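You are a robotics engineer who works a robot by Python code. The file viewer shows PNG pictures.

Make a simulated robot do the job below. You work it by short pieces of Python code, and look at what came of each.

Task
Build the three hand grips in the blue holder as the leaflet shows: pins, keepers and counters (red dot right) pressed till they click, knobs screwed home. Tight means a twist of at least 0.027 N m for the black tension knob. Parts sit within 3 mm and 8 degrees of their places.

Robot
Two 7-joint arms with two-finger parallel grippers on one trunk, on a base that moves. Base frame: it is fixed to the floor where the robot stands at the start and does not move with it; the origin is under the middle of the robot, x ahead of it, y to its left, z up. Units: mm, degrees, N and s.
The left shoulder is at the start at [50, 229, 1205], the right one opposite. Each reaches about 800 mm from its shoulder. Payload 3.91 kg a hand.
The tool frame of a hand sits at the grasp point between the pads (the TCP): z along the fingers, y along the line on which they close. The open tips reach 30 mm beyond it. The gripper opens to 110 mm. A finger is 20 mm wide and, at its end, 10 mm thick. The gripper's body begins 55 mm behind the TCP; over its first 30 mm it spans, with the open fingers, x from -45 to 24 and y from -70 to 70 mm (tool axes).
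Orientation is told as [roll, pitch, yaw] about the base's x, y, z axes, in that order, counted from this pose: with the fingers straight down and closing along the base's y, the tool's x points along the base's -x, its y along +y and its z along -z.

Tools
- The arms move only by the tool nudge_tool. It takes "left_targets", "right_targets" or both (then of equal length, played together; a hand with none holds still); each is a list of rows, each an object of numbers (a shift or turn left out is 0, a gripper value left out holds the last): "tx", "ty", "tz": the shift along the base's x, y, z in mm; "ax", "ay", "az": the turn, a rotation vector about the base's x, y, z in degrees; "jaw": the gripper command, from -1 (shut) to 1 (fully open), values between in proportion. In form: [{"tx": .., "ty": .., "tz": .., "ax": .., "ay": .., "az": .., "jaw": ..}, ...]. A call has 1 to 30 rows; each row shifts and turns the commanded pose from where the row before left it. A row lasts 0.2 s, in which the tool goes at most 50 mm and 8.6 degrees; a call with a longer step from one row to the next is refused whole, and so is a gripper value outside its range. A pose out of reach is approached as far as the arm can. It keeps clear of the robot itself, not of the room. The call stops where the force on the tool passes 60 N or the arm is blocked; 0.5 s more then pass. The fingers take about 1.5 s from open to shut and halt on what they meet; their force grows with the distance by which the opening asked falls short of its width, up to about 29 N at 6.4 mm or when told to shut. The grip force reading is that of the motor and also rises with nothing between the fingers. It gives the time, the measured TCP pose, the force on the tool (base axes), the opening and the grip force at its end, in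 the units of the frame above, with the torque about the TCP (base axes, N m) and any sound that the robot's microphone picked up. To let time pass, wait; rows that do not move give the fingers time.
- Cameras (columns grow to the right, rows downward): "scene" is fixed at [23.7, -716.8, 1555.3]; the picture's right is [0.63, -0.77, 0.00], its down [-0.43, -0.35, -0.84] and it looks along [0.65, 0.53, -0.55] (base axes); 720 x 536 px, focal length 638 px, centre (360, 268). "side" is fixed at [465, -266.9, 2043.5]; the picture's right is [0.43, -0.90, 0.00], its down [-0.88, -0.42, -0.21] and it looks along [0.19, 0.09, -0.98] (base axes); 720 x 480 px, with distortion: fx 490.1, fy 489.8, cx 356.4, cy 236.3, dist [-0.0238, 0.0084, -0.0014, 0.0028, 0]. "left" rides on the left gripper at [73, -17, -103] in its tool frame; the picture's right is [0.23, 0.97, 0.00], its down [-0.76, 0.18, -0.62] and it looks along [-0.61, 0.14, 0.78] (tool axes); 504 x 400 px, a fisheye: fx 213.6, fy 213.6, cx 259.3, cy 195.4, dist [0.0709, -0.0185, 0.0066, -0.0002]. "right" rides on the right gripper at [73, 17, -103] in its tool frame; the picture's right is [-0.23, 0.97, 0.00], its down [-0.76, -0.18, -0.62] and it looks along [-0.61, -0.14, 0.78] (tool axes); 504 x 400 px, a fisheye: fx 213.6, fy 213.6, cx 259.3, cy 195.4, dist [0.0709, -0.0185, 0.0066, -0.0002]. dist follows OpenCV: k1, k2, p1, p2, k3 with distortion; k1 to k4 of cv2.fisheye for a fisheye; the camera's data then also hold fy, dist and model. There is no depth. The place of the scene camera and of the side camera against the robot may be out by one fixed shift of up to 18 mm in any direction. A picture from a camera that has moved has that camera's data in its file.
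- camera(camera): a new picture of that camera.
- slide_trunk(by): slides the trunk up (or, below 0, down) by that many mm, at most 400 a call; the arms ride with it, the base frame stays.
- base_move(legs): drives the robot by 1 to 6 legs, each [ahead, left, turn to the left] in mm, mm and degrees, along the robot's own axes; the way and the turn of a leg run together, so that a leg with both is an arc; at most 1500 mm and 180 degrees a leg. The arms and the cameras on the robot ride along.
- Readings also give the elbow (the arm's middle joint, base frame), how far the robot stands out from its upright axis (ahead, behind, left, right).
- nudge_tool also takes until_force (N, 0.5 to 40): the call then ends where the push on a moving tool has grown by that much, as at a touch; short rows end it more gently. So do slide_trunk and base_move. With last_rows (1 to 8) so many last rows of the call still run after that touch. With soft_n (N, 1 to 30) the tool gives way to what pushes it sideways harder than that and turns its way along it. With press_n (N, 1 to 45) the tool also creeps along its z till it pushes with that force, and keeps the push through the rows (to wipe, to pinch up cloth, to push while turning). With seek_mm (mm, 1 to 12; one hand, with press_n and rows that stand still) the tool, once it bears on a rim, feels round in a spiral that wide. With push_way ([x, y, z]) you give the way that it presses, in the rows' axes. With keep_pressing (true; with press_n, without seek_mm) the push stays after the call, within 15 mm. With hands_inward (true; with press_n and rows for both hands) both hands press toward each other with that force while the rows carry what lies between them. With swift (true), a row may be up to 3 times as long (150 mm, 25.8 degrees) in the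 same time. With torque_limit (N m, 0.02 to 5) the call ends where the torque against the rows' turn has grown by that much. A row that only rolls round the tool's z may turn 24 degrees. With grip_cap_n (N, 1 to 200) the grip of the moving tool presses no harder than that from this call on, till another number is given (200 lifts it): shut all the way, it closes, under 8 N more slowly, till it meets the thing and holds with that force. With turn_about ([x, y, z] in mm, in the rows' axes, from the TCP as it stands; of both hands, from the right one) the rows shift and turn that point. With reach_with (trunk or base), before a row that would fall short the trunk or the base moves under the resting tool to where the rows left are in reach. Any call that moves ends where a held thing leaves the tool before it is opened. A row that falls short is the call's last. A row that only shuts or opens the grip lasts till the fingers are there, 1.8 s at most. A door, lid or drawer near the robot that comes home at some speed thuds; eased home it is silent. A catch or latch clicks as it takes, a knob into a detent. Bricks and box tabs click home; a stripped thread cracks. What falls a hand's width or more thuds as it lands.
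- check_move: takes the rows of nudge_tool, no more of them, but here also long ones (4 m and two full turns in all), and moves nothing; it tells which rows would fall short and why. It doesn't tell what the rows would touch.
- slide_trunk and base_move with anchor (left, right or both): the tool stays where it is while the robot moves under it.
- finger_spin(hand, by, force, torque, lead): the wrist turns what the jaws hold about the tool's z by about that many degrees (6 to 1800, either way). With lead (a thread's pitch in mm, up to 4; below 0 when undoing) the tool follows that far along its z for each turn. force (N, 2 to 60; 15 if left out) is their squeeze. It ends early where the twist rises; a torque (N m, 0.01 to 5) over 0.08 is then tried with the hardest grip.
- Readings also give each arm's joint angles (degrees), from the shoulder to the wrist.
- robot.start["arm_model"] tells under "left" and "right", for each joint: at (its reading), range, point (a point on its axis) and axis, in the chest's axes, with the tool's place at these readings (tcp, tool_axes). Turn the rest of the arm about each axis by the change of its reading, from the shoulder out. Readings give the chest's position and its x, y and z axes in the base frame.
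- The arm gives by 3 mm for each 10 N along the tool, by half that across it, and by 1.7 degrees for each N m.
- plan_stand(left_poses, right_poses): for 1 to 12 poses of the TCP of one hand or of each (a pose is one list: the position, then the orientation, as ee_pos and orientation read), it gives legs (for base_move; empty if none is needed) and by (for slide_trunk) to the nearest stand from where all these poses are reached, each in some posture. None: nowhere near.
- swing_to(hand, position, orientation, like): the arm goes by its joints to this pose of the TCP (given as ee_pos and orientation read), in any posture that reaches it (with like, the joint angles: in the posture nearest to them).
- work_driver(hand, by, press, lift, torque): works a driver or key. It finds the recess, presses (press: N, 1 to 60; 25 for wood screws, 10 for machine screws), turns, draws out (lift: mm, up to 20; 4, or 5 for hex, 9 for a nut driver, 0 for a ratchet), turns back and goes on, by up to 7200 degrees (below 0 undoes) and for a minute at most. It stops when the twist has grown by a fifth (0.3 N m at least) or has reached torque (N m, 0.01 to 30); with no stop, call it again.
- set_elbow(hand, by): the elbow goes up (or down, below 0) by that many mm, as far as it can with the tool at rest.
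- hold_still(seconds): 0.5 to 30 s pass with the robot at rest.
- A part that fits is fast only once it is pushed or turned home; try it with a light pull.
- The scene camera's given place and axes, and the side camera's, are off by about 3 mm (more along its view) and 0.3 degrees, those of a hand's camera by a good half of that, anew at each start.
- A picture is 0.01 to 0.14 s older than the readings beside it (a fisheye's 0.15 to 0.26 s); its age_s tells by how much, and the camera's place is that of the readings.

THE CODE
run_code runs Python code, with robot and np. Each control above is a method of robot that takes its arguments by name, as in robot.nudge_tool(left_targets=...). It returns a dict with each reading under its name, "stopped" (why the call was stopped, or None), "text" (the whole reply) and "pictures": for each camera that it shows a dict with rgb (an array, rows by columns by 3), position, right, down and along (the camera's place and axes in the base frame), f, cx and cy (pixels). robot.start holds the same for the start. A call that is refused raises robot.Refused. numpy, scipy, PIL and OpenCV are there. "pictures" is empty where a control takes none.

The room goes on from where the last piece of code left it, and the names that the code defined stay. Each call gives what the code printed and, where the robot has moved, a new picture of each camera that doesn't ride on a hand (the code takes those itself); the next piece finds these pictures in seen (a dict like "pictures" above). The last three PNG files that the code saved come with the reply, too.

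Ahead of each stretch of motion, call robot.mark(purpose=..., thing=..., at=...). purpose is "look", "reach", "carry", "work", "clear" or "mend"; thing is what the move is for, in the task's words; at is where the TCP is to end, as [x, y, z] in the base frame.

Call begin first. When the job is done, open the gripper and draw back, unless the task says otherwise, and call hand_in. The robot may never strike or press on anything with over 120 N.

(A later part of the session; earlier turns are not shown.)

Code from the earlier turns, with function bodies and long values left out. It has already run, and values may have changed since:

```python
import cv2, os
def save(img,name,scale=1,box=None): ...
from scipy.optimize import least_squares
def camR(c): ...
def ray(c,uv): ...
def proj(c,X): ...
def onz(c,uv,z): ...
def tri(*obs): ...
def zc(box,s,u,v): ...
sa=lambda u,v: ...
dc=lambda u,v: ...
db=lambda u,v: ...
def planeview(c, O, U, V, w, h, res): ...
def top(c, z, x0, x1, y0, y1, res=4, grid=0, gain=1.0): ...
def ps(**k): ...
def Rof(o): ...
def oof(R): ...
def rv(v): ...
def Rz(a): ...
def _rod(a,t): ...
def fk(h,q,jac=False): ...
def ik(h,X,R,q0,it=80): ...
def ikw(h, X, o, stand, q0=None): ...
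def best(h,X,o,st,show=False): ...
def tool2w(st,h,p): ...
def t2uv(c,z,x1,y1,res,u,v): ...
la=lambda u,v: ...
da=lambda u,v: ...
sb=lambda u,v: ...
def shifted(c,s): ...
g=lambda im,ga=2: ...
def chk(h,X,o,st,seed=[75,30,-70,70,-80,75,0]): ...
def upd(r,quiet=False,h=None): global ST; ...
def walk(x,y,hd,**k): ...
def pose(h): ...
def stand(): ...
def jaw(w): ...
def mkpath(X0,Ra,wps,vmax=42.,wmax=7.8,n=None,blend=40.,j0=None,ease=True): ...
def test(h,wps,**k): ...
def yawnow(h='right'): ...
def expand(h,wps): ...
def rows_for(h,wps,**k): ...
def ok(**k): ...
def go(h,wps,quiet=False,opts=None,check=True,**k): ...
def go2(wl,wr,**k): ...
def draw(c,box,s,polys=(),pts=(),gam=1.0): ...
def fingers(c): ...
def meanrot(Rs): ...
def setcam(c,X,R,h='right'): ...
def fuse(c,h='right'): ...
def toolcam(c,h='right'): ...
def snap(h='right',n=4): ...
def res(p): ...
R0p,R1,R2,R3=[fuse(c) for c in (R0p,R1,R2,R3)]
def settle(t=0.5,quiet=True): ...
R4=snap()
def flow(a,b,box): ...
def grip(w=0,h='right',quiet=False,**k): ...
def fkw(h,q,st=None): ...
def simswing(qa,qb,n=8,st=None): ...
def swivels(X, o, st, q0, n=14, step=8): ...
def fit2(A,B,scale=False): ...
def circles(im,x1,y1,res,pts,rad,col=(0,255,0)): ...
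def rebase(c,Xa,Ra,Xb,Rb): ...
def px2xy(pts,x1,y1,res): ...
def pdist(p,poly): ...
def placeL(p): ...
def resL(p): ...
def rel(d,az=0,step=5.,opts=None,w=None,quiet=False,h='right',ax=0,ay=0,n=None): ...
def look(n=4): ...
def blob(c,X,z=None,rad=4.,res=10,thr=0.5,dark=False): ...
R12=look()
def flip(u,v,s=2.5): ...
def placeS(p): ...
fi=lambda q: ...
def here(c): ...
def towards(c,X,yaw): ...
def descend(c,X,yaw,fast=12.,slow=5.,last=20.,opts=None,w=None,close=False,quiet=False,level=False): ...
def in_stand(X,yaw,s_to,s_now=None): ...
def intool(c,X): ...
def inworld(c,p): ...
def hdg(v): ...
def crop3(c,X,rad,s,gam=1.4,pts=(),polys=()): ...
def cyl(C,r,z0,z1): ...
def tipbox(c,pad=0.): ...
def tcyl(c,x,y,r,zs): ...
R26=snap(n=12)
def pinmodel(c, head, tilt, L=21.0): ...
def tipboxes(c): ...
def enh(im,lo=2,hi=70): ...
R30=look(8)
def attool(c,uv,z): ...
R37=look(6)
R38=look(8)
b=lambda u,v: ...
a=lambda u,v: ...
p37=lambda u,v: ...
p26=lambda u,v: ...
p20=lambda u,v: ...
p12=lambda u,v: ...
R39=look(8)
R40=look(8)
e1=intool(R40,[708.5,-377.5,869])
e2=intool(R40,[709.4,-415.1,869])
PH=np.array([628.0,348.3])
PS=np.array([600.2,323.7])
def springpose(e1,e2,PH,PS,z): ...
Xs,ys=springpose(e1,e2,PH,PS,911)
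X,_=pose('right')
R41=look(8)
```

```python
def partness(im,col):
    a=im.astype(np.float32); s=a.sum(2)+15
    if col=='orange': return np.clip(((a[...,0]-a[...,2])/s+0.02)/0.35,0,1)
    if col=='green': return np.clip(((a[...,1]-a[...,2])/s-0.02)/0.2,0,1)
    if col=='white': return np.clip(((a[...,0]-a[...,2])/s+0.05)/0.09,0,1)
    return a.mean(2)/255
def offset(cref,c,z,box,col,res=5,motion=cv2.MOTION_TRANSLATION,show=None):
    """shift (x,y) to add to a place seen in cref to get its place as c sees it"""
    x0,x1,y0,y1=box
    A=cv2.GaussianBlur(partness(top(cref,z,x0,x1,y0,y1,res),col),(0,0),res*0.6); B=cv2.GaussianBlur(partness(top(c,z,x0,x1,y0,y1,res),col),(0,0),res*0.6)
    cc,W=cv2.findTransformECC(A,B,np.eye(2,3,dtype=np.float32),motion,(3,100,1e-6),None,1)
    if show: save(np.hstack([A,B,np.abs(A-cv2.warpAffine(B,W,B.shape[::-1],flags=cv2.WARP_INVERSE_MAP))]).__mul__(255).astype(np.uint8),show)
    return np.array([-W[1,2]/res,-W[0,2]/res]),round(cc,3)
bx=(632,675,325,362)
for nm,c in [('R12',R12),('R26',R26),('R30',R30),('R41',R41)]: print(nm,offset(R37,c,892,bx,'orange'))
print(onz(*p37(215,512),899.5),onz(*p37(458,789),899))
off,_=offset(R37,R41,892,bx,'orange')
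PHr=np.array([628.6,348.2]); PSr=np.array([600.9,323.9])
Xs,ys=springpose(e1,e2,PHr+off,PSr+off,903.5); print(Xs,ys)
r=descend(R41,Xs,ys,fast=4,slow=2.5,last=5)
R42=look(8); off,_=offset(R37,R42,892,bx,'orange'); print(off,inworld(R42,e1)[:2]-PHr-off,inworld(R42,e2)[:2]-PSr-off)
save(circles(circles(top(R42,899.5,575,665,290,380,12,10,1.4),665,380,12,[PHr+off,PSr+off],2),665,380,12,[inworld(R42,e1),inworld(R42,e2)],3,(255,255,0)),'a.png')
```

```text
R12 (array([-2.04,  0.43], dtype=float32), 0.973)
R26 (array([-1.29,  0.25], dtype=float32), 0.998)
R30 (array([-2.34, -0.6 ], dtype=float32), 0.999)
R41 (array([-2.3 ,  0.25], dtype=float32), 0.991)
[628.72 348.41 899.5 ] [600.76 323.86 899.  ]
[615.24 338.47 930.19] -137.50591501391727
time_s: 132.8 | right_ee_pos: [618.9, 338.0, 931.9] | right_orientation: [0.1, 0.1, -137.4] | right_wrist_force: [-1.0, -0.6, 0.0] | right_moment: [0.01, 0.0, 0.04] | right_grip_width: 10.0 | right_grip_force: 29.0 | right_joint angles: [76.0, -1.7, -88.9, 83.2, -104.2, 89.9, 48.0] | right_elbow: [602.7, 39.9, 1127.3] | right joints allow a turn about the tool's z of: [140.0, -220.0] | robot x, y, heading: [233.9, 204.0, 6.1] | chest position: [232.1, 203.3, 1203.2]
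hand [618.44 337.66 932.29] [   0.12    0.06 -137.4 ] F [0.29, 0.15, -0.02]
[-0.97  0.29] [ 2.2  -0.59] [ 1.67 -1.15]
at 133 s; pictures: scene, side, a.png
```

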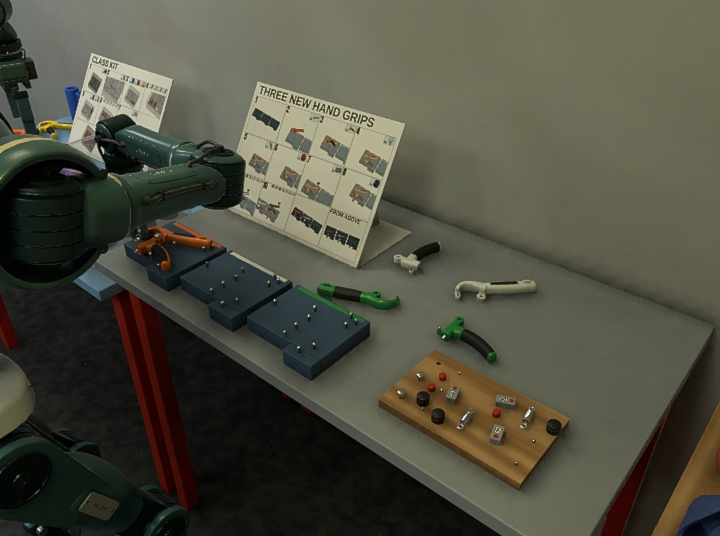

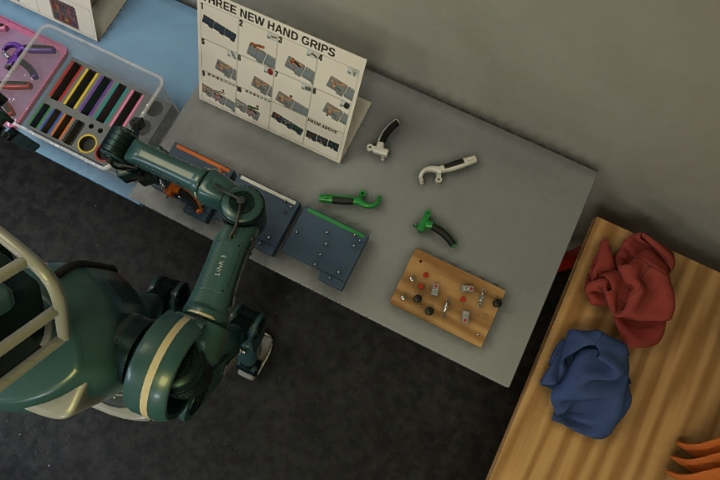

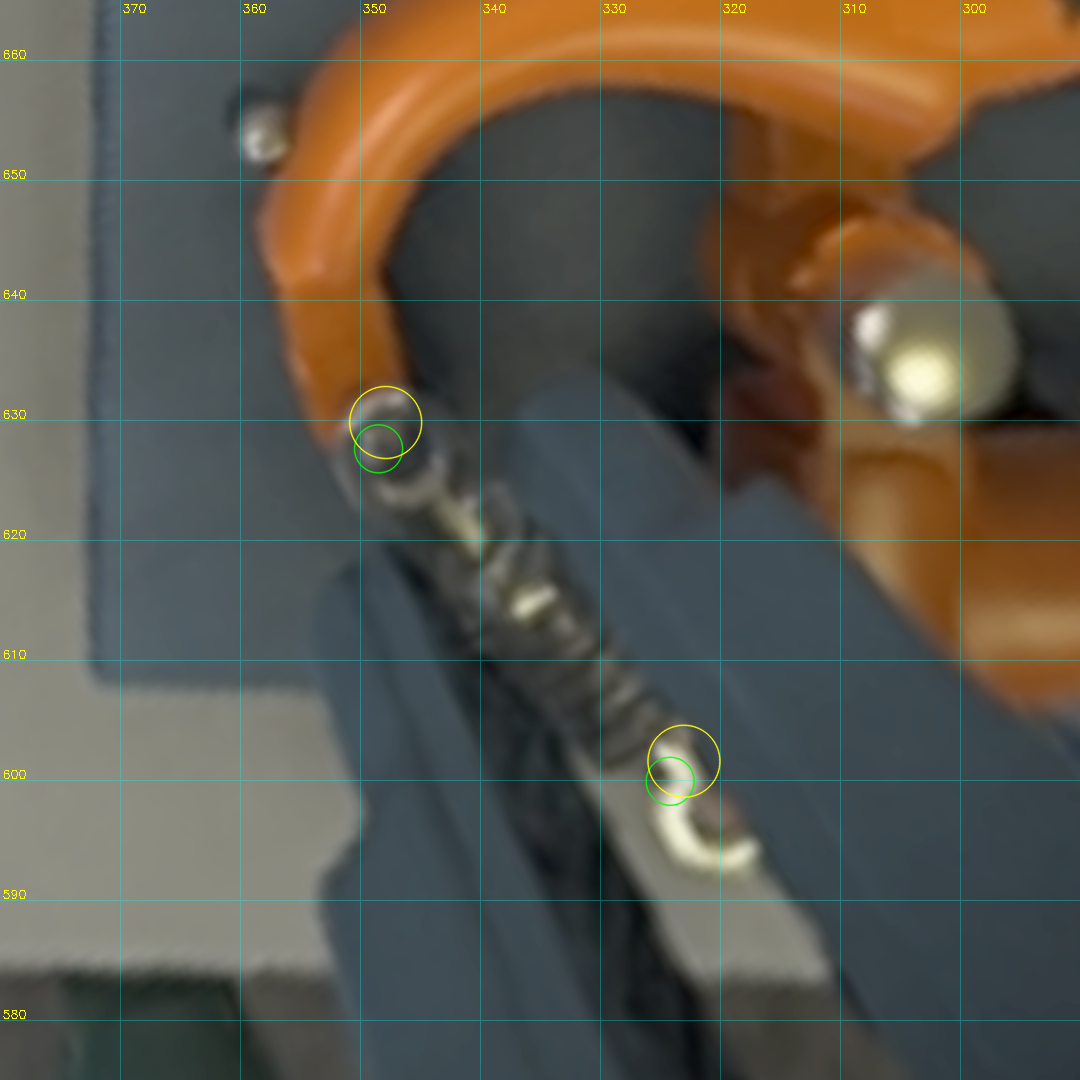

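```python
r=upd(robot.nudge_tool(right_targets=[dict(tx=-0.7,ty=0.35,tz=-0.7)]*2+[dict(tz=-1.)]*3,until_force=2),h='right')
R43=look(8); off,_=offset(R37,R43,892,(638,675,325,362),'orange'); print(off,inworld(R43,e1)[:2]-PHr-off,inworld(R43,e2)[:2]-PSr-off,inworld(R43,e1))
save(circles(circles(top(R43,899.5,585,645,310,370,16,10,1.6),645,370,16,[PHr+off,PSr+off],2),645,370,16,[inworld(R43,e1),inworld(R43,e2)],3,(255,255,0)),'a.png')
```

```text
time_s: 134.8 | right_ee_pos: [617.2, 338.2, 927.4] | right_orientation: [0.1, 0.1, -137.4] | right_wrist_force: [0.3, 0.8, -0.4] | right_moment: [-0.02, -0.01, -0.02] | right_grip_width: 10.0 | right_grip_force: 29.2 | right_joint angles: [75.6, -1.9, -89.3, 82.9, -104.6, 89.5, 48.0] | right_elbow: [603.0, 39.0, 1124.9] | right joints allow a turn about the tool's z of: [140.0, -220.0] | robot x, y, heading: [233.9, 204.0, 6.1] | chest position: [232.1, 203.3, 1203.2]
hand [616.96 338.87 927.61] [   0.06    0.05 -137.36] F [0.15, 0.32, -0.32]
[-1.46  0.34] [1.19 0.59] [0.68 0.02] [628.33 349.13 900.94]
at 135 s; pictures: scene, side, a.png
```

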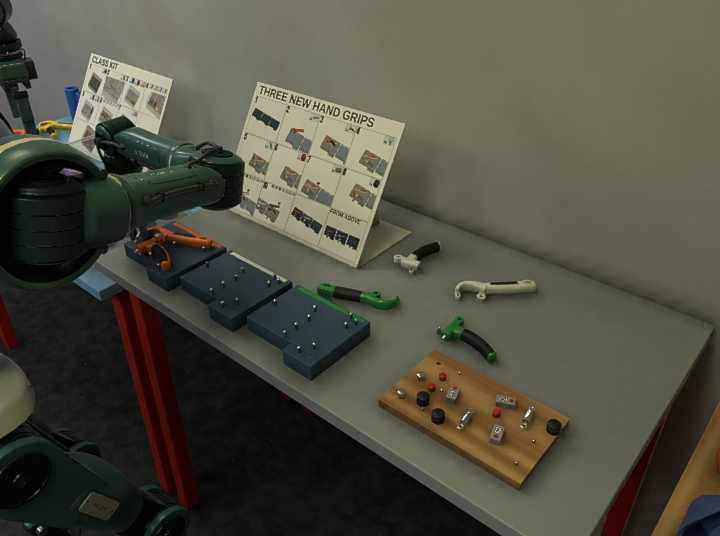

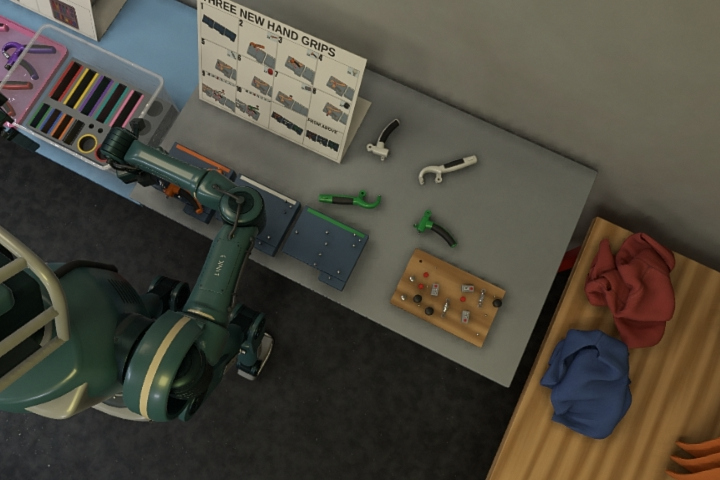

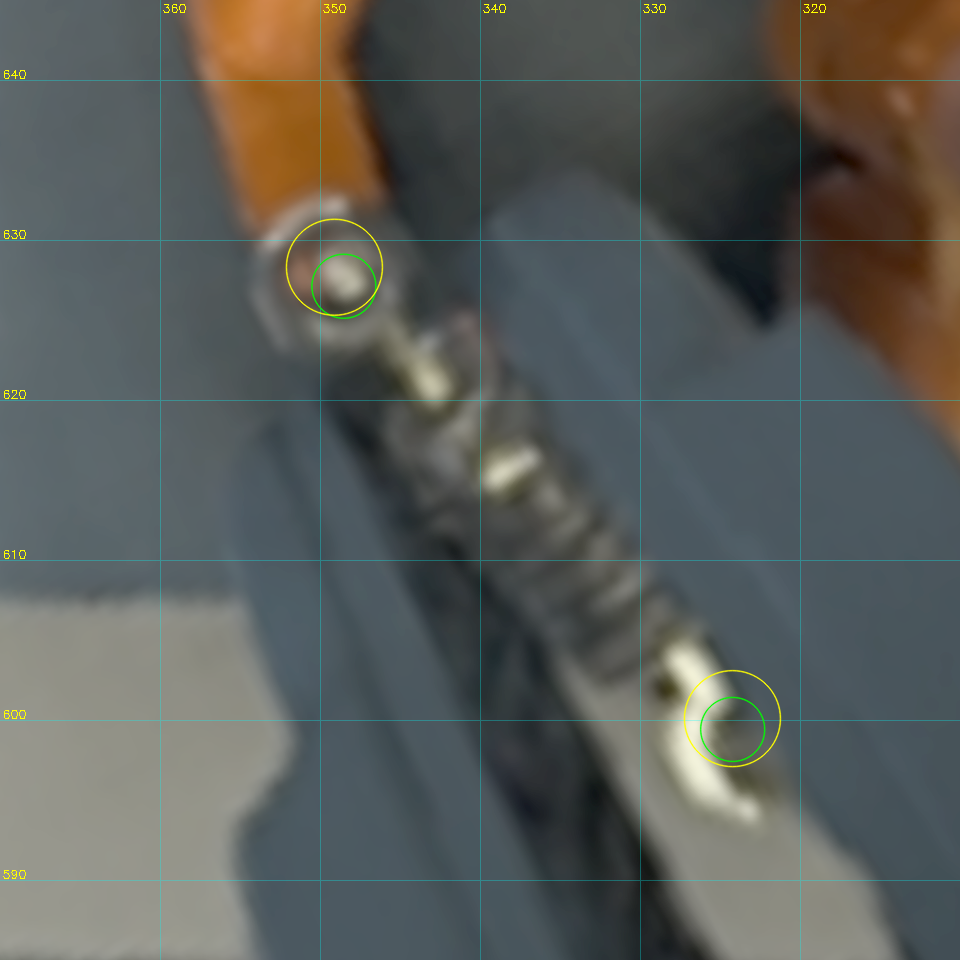

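```python
r=upd(robot.nudge_tool(right_targets=[dict(tx=-0.3,ty=-0.2,tz=-0.8)]+[dict(tz=-1.)]*11,until_force=2.5),h='right')
R44=look(8); print(inworld(R44,e1)); Sm=snap('scene',12)
save(top(R44,inworld(R44,e1)[2],585,645,310,370,16,10,1.6),'a.png')
save(draw(Sm,(120,215,175,270),18,gam=1.6),'b.png')
```

```text
time_s: 137.1 | right_ee_pos: [615.9, 338.7, 924.4] | right_orientation: [0.1, 0.0, -137.4] | right_wrist_force: [-1.3, -0.2, -0.1] | right_moment: [-0.06, 0.01, -0.04] | right_grip_width: 10.0 | right_grip_force: 29.0 | right_joint angles: [75.3, -2.0, -89.6, 82.9, -104.8, 89.2, 48.1] | right_elbow: [597.3, 43.9, 1121.6] | right joints allow a turn about the tool's z of: [140.0, -220.0] | robot x, y, heading: [233.9, 204.0, 6.1] | chest position: [232.1, 203.2, 1203.2] | stopped in row 6 (right hand): the force on the tool changed by as much as was asked; the commanded pose now lies on the row's line, as far along as the tool got
hand [616.09 338.74 924.4 ] [   0.11   -0.03 -137.37] F [-0.57, -0.78, -0.48]
[627.44 348.95 897.71]
at 138 s; pictures: scene, side, a.png, b.png
```

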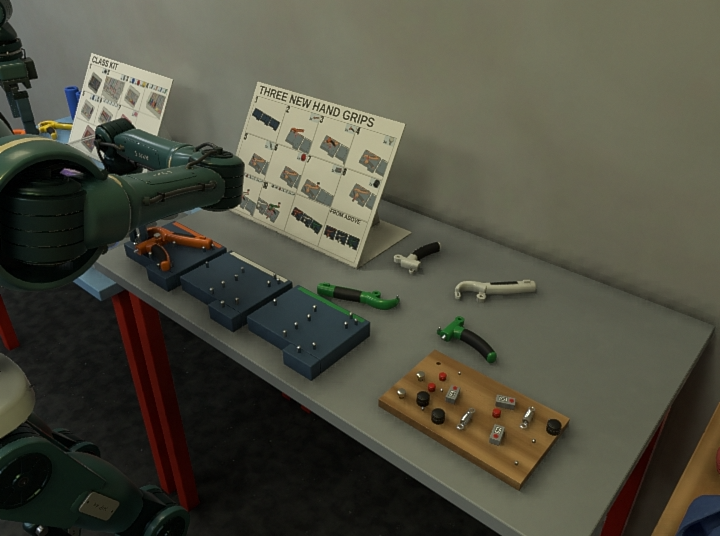

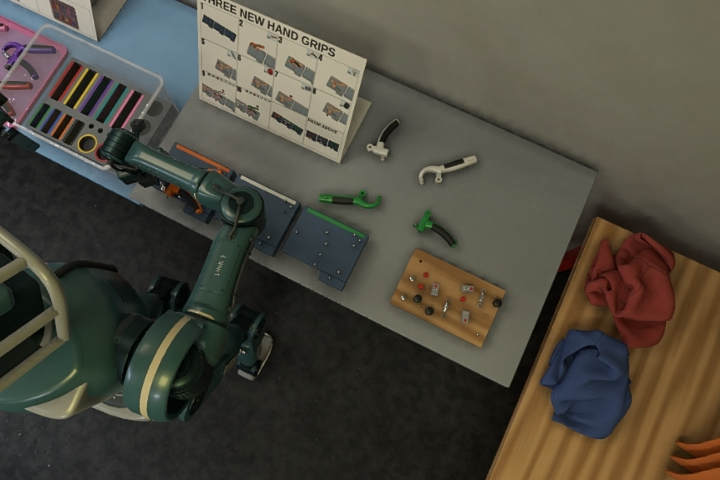

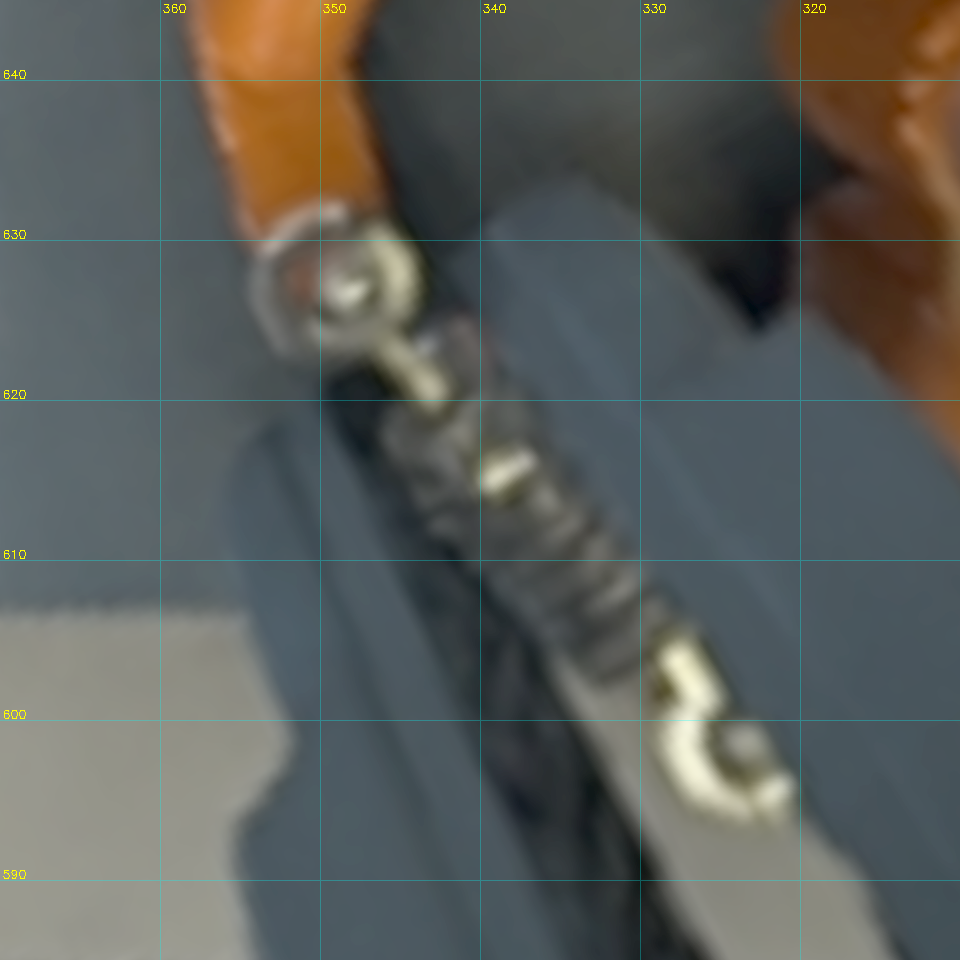

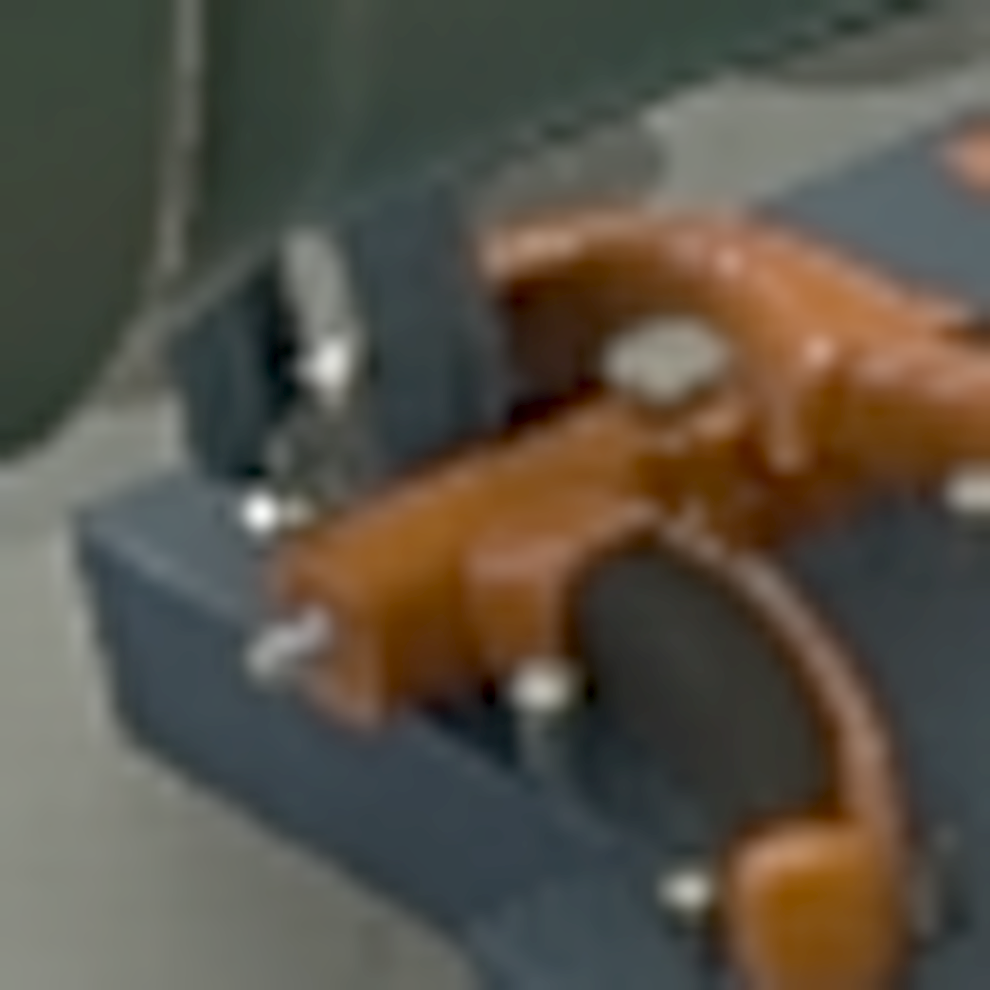

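```python
r=upd(robot.nudge_tool(right_targets=[dict(tx=-0.3,ty=-0.5,tz=-0.5)]+[dict(tz=-1.)]*9,until_force=4),h='right')
R45=look(8); print(inworld(R45,e1))
save(top(R45,inworld(R45,e1)[2],585,645,310,370,16,10,1.6),'a.png')
```

```text
time_s: 140.4 | right_ee_pos: [616.6, 339.1, 915.8] | right_orientation: [0.2, 0.1, -137.9] | right_wrist_force: [-0.3, -0.4, 1.1] | right_moment: [-0.01, -0.02, 0.02] | right_grip_width: 10.0 | right_grip_force: 29.3 | right_joint angles: [74.6, -2.0, -90.2, 82.6, -105.5, 88.5, 48.5] | right_elbow: [598.0, 39.9, 1119.9] | right joints allow a turn about the tool's z of: [140.0, -220.0] | robot x, y, heading: [233.9, 204.0, 6.1] | chest position: [232.0, 203.2, 1203.2] | stopped in row 10 (right hand): the force on the tool changed by as much as was asked; the commanded pose now lies on the row's line, as far along as the tool got
hand [616.39 338.91 916.57] [   0.18    0.09 -137.88] F [0.08, 0.02, 1.52]
[627.89 349.04 889.91]
at 141 s; pictures: scene, side, a.png
```

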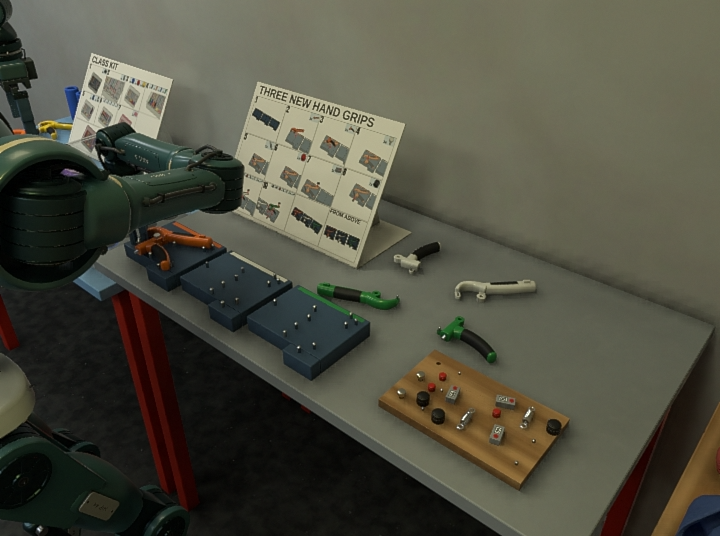

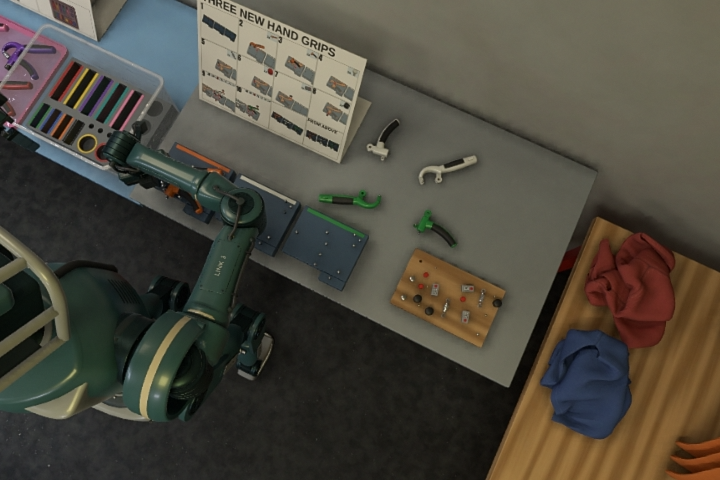

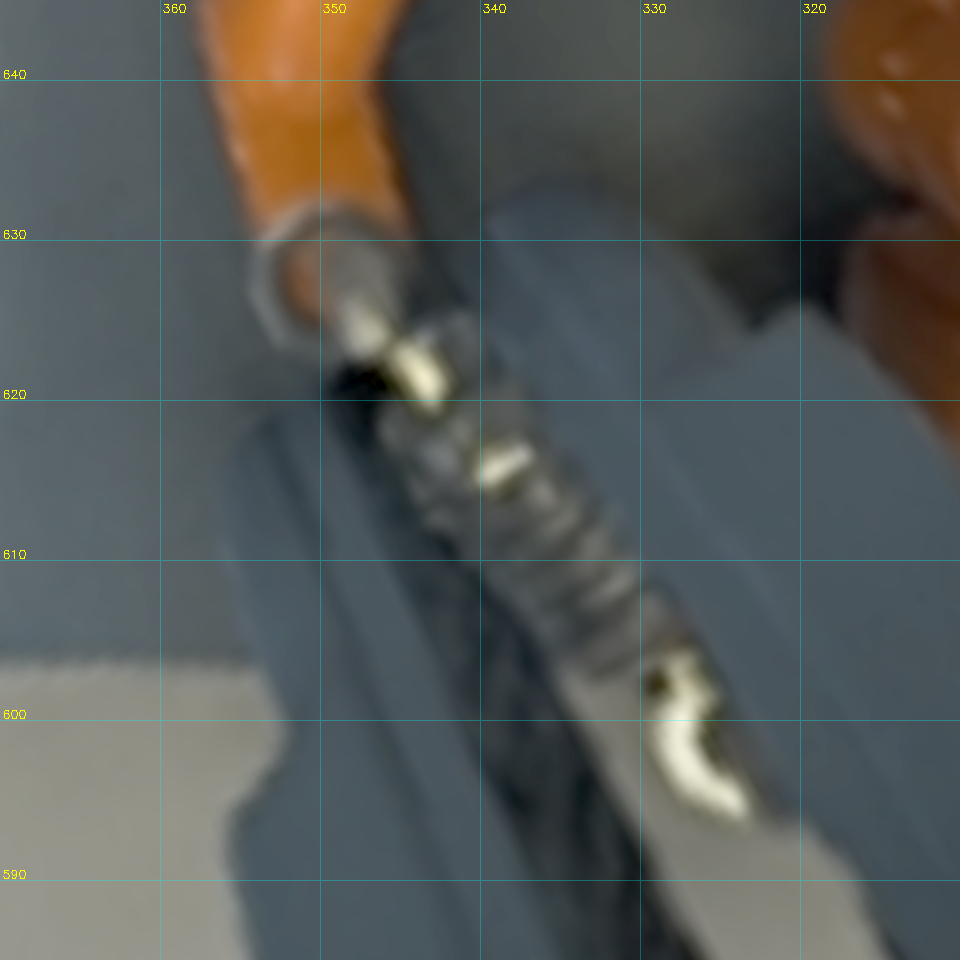

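```python
robot.mark(purpose='clear',thing='spring',at=[616,339,950])
r=upd(robot.nudge_tool(right_targets=[dict(jaw=jaw(13.6)),dict(tz=2),dict(tz=4),dict(tz=6),dict(tz=8),dict(tz=13,jaw=jaw(21))]),h='right')
R46=look(8)
robot.mark(purpose='reach',thing='keeper',at=[686.5,-351.5,930])
r=go('right',[([625,290,980],[0,0,-138]),([684,-310,975],[0,0,-138]),([686.5,-351.5,933],[0,0,-138])])
R47=look(8)
save(top(R46,895,580,670,290,380,12,10,1.5),'a.png')
save(top(R47,873,640,730,-400,-310,12,10,1.4),'b.png')
```

```text
time_s: 142.6 | right_ee_pos: [616.6, 337.9, 949.5] | right_orientation: [0.2, 0.2, -137.9] | right_wrist_force: [-0.1, -1.1, 0.1] | right_moment: [0.0, 0.0, -0.03] | right_grip_width: 21.1 | right_grip_force: 0.3 | right_joint angles: [77.5, -1.6, -87.7, 84.5, -102.9, 91.4, 49.3] | right_elbow: [602.5, 35.4, 1135.5] | right joints allow a turn about the tool's z of: [130.0, -220.0] | robot x, y, heading: [233.9, 204.0, 6.1] | chest position: [232.1, 203.3, 1203.2]
hand [616.29 337.76 949.62] [   0.17    0.09 -137.88] F [0.05, 0.24, 0.2]
time_s: 147.4 | right_ee_pos: [685.1, -351.9, 934.2] | right_orientation: [-0.4, -0.1, -137.8] | right_wrist_force: [-0.1, -0.8, -0.2] | right_moment: [-0.04, 0.01, -0.01] | right_grip_width: 21.1 | right_grip_force: 0.0 | right_joint angles: [66.3, 82.4, -77.2, 74.6, -89.9, 79.2, -44.6] | right_elbow: [392.9, -316.5, 1181.2] | right joints allow a turn about the tool's z of: [210.0, -120.0] | robot x, y, heading: [233.9, 204.0, 6.1] | chest position: [232.1, 203.3, 1203.2]
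hand [ 684.97 -350.53  934.83] [  -0.3    -0.13 -137.84] F [-0.04, -0.38, 0.24]
at 148 s; pictures: scene, side, a.png, b.png
```

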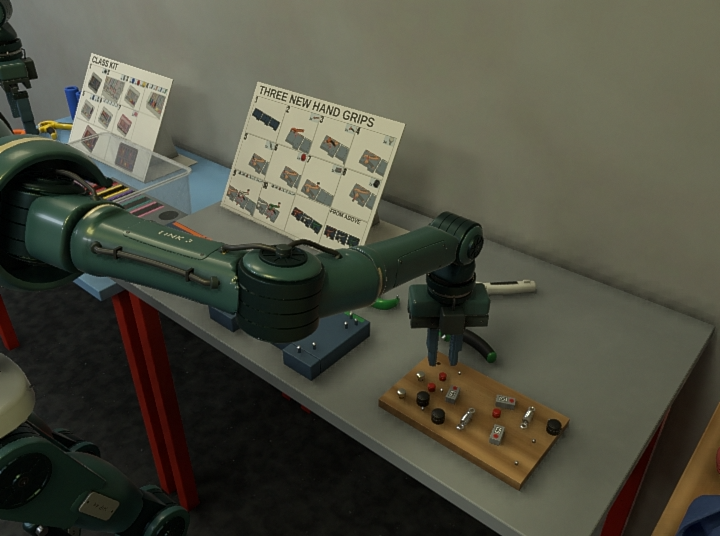

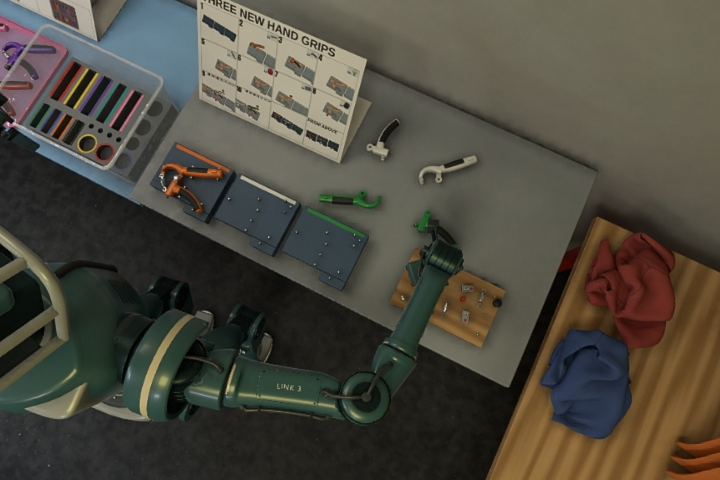

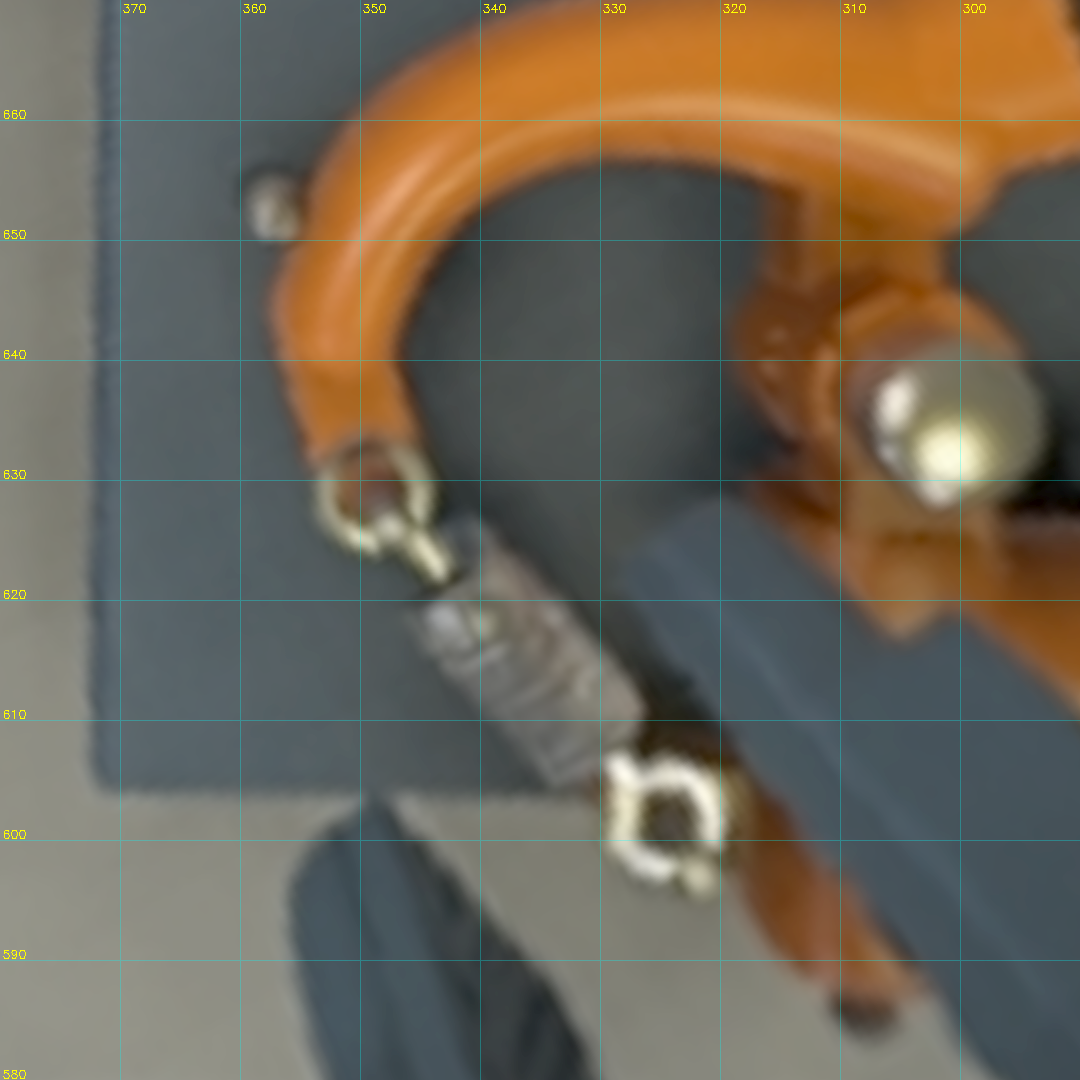

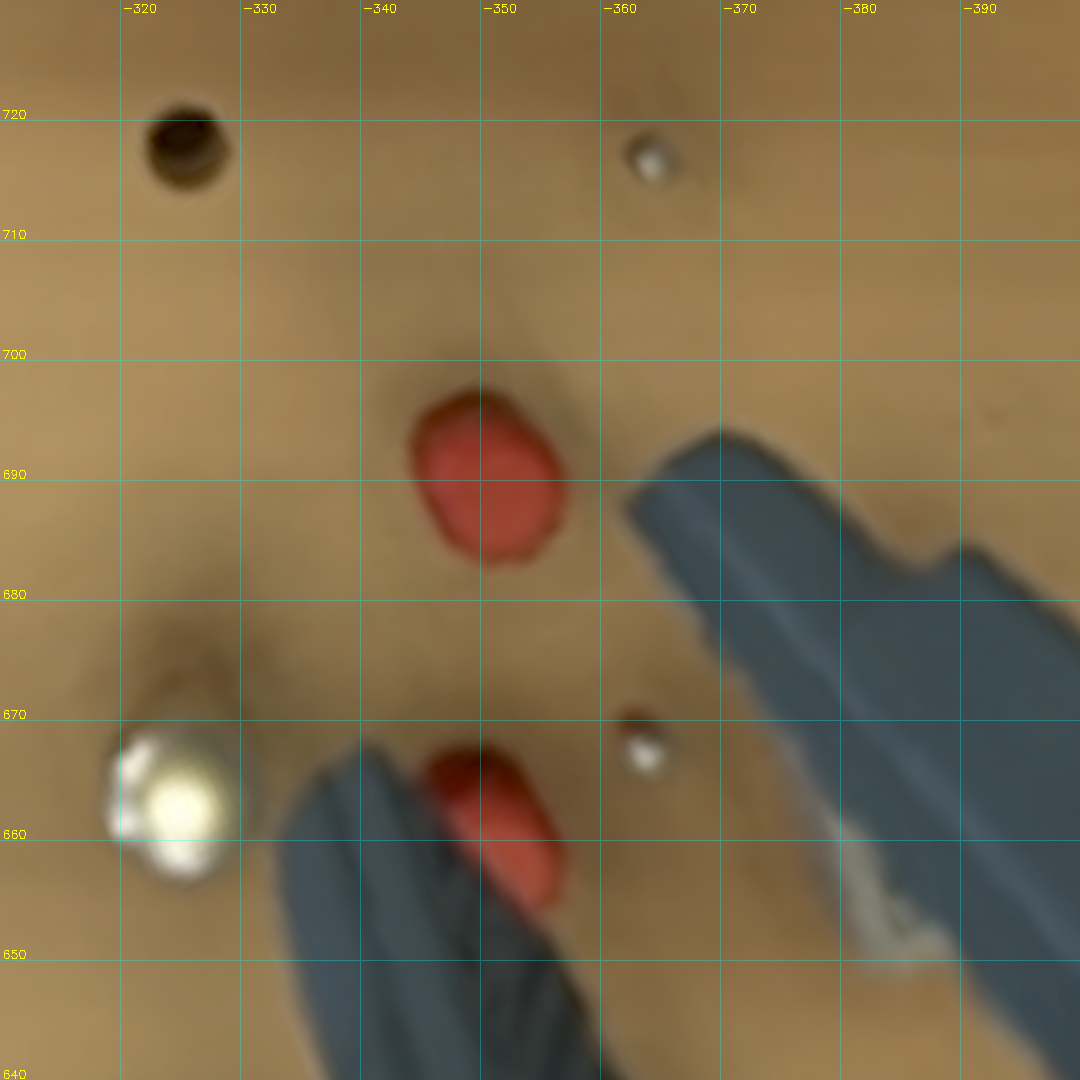

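```python
from scipy.spatial import ConvexHull
def contour(c,X,rad,fn,thr,s=8):
    u,v=proj(c,X); x0=int(round(u-rad)); y0=int(round(v-rad))
    im=cv2.resize(c['rgb'][y0:y0+2*rad,x0:x0+2*rad].astype(np.float32),None,fx=s,fy=s,interpolation=cv2.INTER_CUBIC)
    m=(fn(im)>thr).astype(np.uint8); n,lab=cv2.connectedComponents(m)
    k=lab[int((v-y0+.5)*s),int((u-x0+.5)*s)]
    cs,_=cv2.findContours((lab==k).astype(np.uint8),cv2.RETR_EXTERNAL,cv2.CHAIN_APPROX_NONE)
    p=max(cs,key=len)[:,0,:].astype(float)[::4]
    return (p+0.5)/s-0.5+[x0,y0]
def hulld(pts2,q):
    eq=ConvexHull(pts2).equations; return (q@eq[:,:2].T+eq[:,2]).max(1)
def cylpts(x,y,r,z0,z1,ch=0.8):
    return np.vstack(cyl([x,y],r,z0,z1-ch)+cyl([x,y],r-ch,z1,z1))
red=lambda im:(im[...,0]-1.0*im[...,1])/(im[...,0]+im[...,1]+10)
views=[(R47,16),(R38,16),(R4,10),(R2,10)]
cts=[(c,contour(c,[689,-350,869],rad,red,0.27)) for c,rad in views if proj(c,[689,-350,869])[1]>rad]
for c,q in cts:
    s=least_squares(lambda p:hulld(proj(c,cylpts(p[0],p[1],p[2],863.8,p[3])),q),[689,-350,5.7,873],loss='soft_l1',f_scale=0.3); print(s.x,np.abs(s.fun).mean())
s=least_squares(lambda p:np.concatenate([hulld(proj(c,cylpts(p[0],p[1],p[2],p[4],p[3])),q) for c,q in cts]),[689,-350,5.7,873,864],loss='soft_l1',f_scale=0.3); print('all',s.x,np.abs(s.fun).mean())
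K=s.x
save(np.hstack([crop3(c,[689,-350,869],14,14,polys=cyl(K,K[2],K[4],K[3]))[0] for c,q in cts]),'a.png')
```

```text
[ 688.52 -351.62    5.94  872.95] 0.12231558047916177
[ 687.94 -350.86    6.17  871.83] 0.08279984488477776
[ 687.62 -348.12    5.41  872.99] 0.10552981657941672
all [ 688.64 -350.6     6.13  873.86  865.94] 0.4669160989827905
at 148 s; pictures: a.png
```

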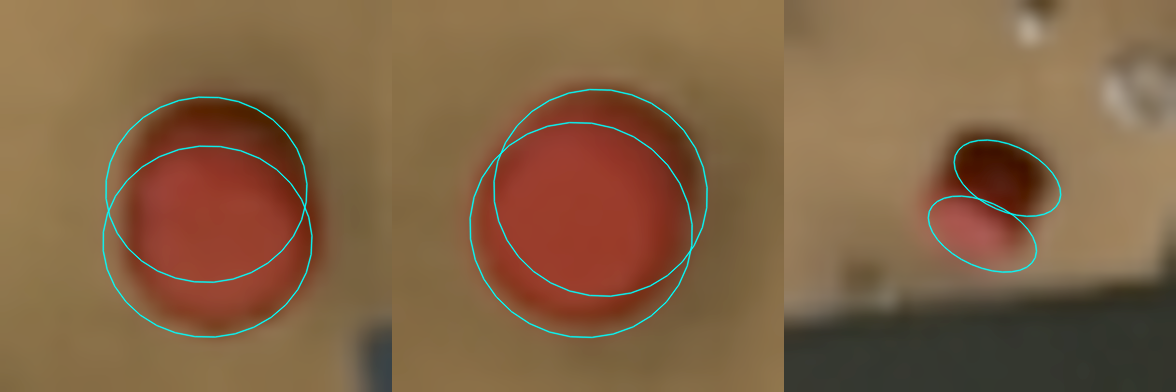

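```python
robot.mark(purpose='reach',thing='keeper',at=[686.3,-353.5,896.7])
r=descend(R47,[686.3,-353.5,896.7],-137.8,fast=9,slow=3,last=12,opts=dict(until_force=4))
R48=look(6)
def fitkeeper(c,X0,z0,h=9.,r=5.95,rad=20,ok=None):
    q=contour(c,[X0[0],X0[1],z0+5],rad,red,0.27)
    if ok is not None: q=q[ok(q)]
    s=least_squares(lambda p:hulld(proj(c,cylpts(p[0],p[1],r,z0,z0+h)),q),X0[:2],loss='cauchy',f_scale=0.2); return s.x,np.median(np.abs(s.fun))
k,e=fitkeeper(R48,[688.5,-351.5],863.8); print(k,e,intool(R48,[k[0],k[1],863.8]))
save(crop3(R48,[688.5,-351.5,868],30,16,polys=cyl(k,5.9,863.8,872.8)+tipbox(R48))[0],'a.png')
```

```text
time_s: 150.0 | right_ee_pos: [686.8, -353.5, 896.6] | right_orientation: [-0.2, -0.1, -137.9] | right_wrist_force: [0.4, -1.6, 3.1] | right_moment: [-0.04, -0.09, -0.03] | right_grip_width: 21.1 | right_grip_force: 0.2 | right_joint angles: [67.9, 80.1, -85.7, 71.0, -87.7, 72.5, -46.0] | right_elbow: [405.2, -314.9, 1176.1] | right joints allow a turn about the tool's z of: [210.0, -120.0] | robot x, y, heading: [233.9, 204.0, 6.1] | chest position: [231.9, 203.5, 1203.2]
hand [ 686.83 -353.28  896.27] [  -0.23   -0.14 -137.92] F [0.17, -1.01, 3.91]
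[ 687.94 -350.9 ] 0.368272628498687 [ 2.5  -0.89 32.47]
at 151 s; pictures: scene, side, a.png
```

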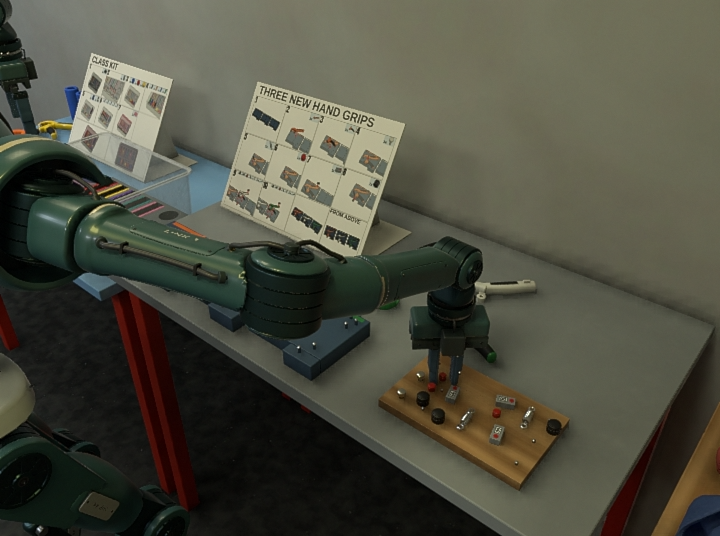

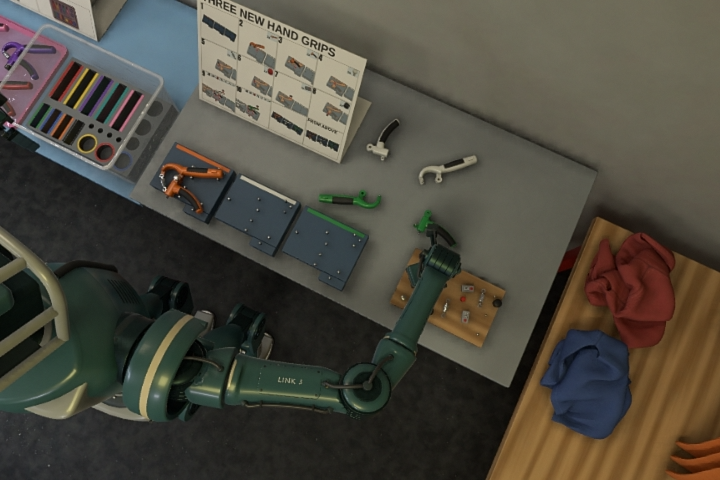

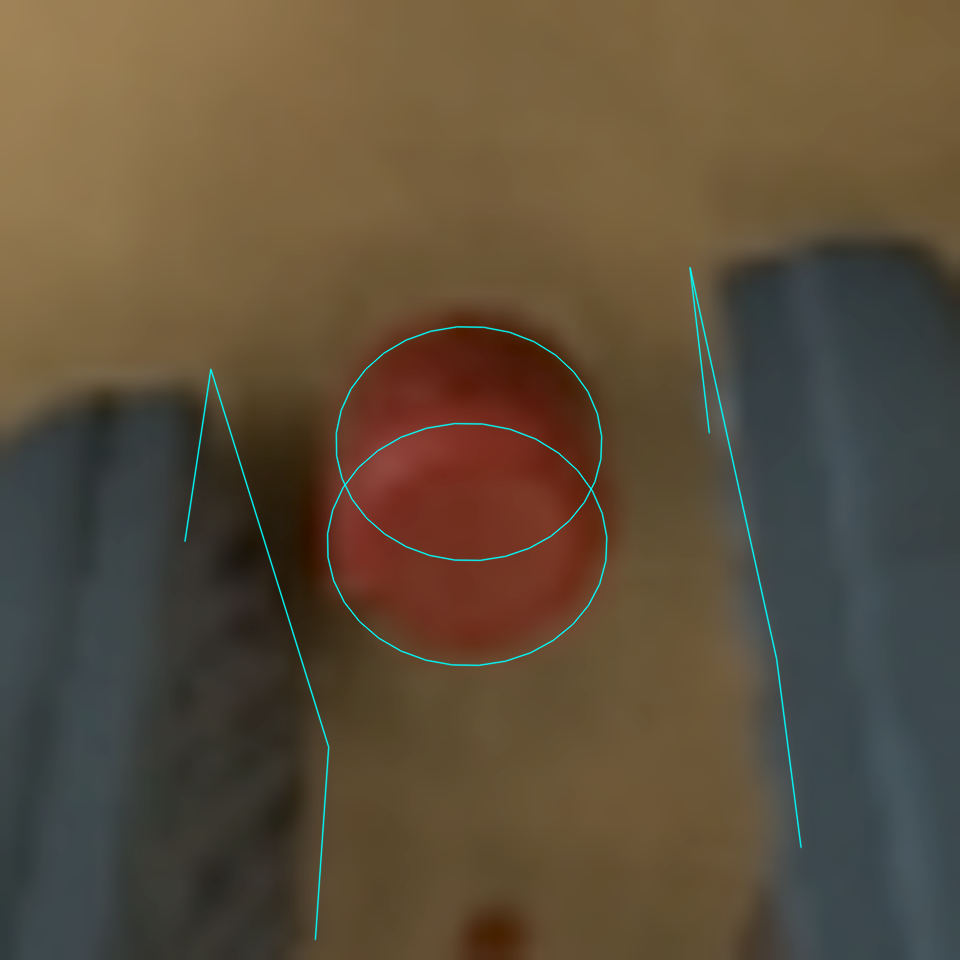

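```python
Sm=snap('scene',12)
save(crop3(Sm,[686,-353,872],36,14,gam=1.5,polys=tipboxes(R48))[0],'a.png')
save(top(R48,866,640,730,-400,-310,12,10,1.5),'b.png')
settle(quiet=False)
```

```text
time_s: 151.0 | right_ee_pos: [686.8, -353.4, 896.5] | right_orientation: [-0.2, -0.1, -137.9] | right_wrist_force: [0.4, -0.7, 3.1] | right_mean force: [0.11, -1.01, 3.56] | right_moment: [-0.07, -0.06, -0.04] | right_grip_width: 21.0 | right_grip_force: 0.6 | right_joint angles: [67.9, 80.2, -85.7, 71.1, -87.7, 72.4, -45.9] | right_elbow: [404.1, -312.2, 1179.8] | robot x, y, heading: [233.9, 204.0, 6.1] | chest position: [231.8, 203.5, 1203.2]
at 151 s; pictures: scene, side, a.png, b.png
```

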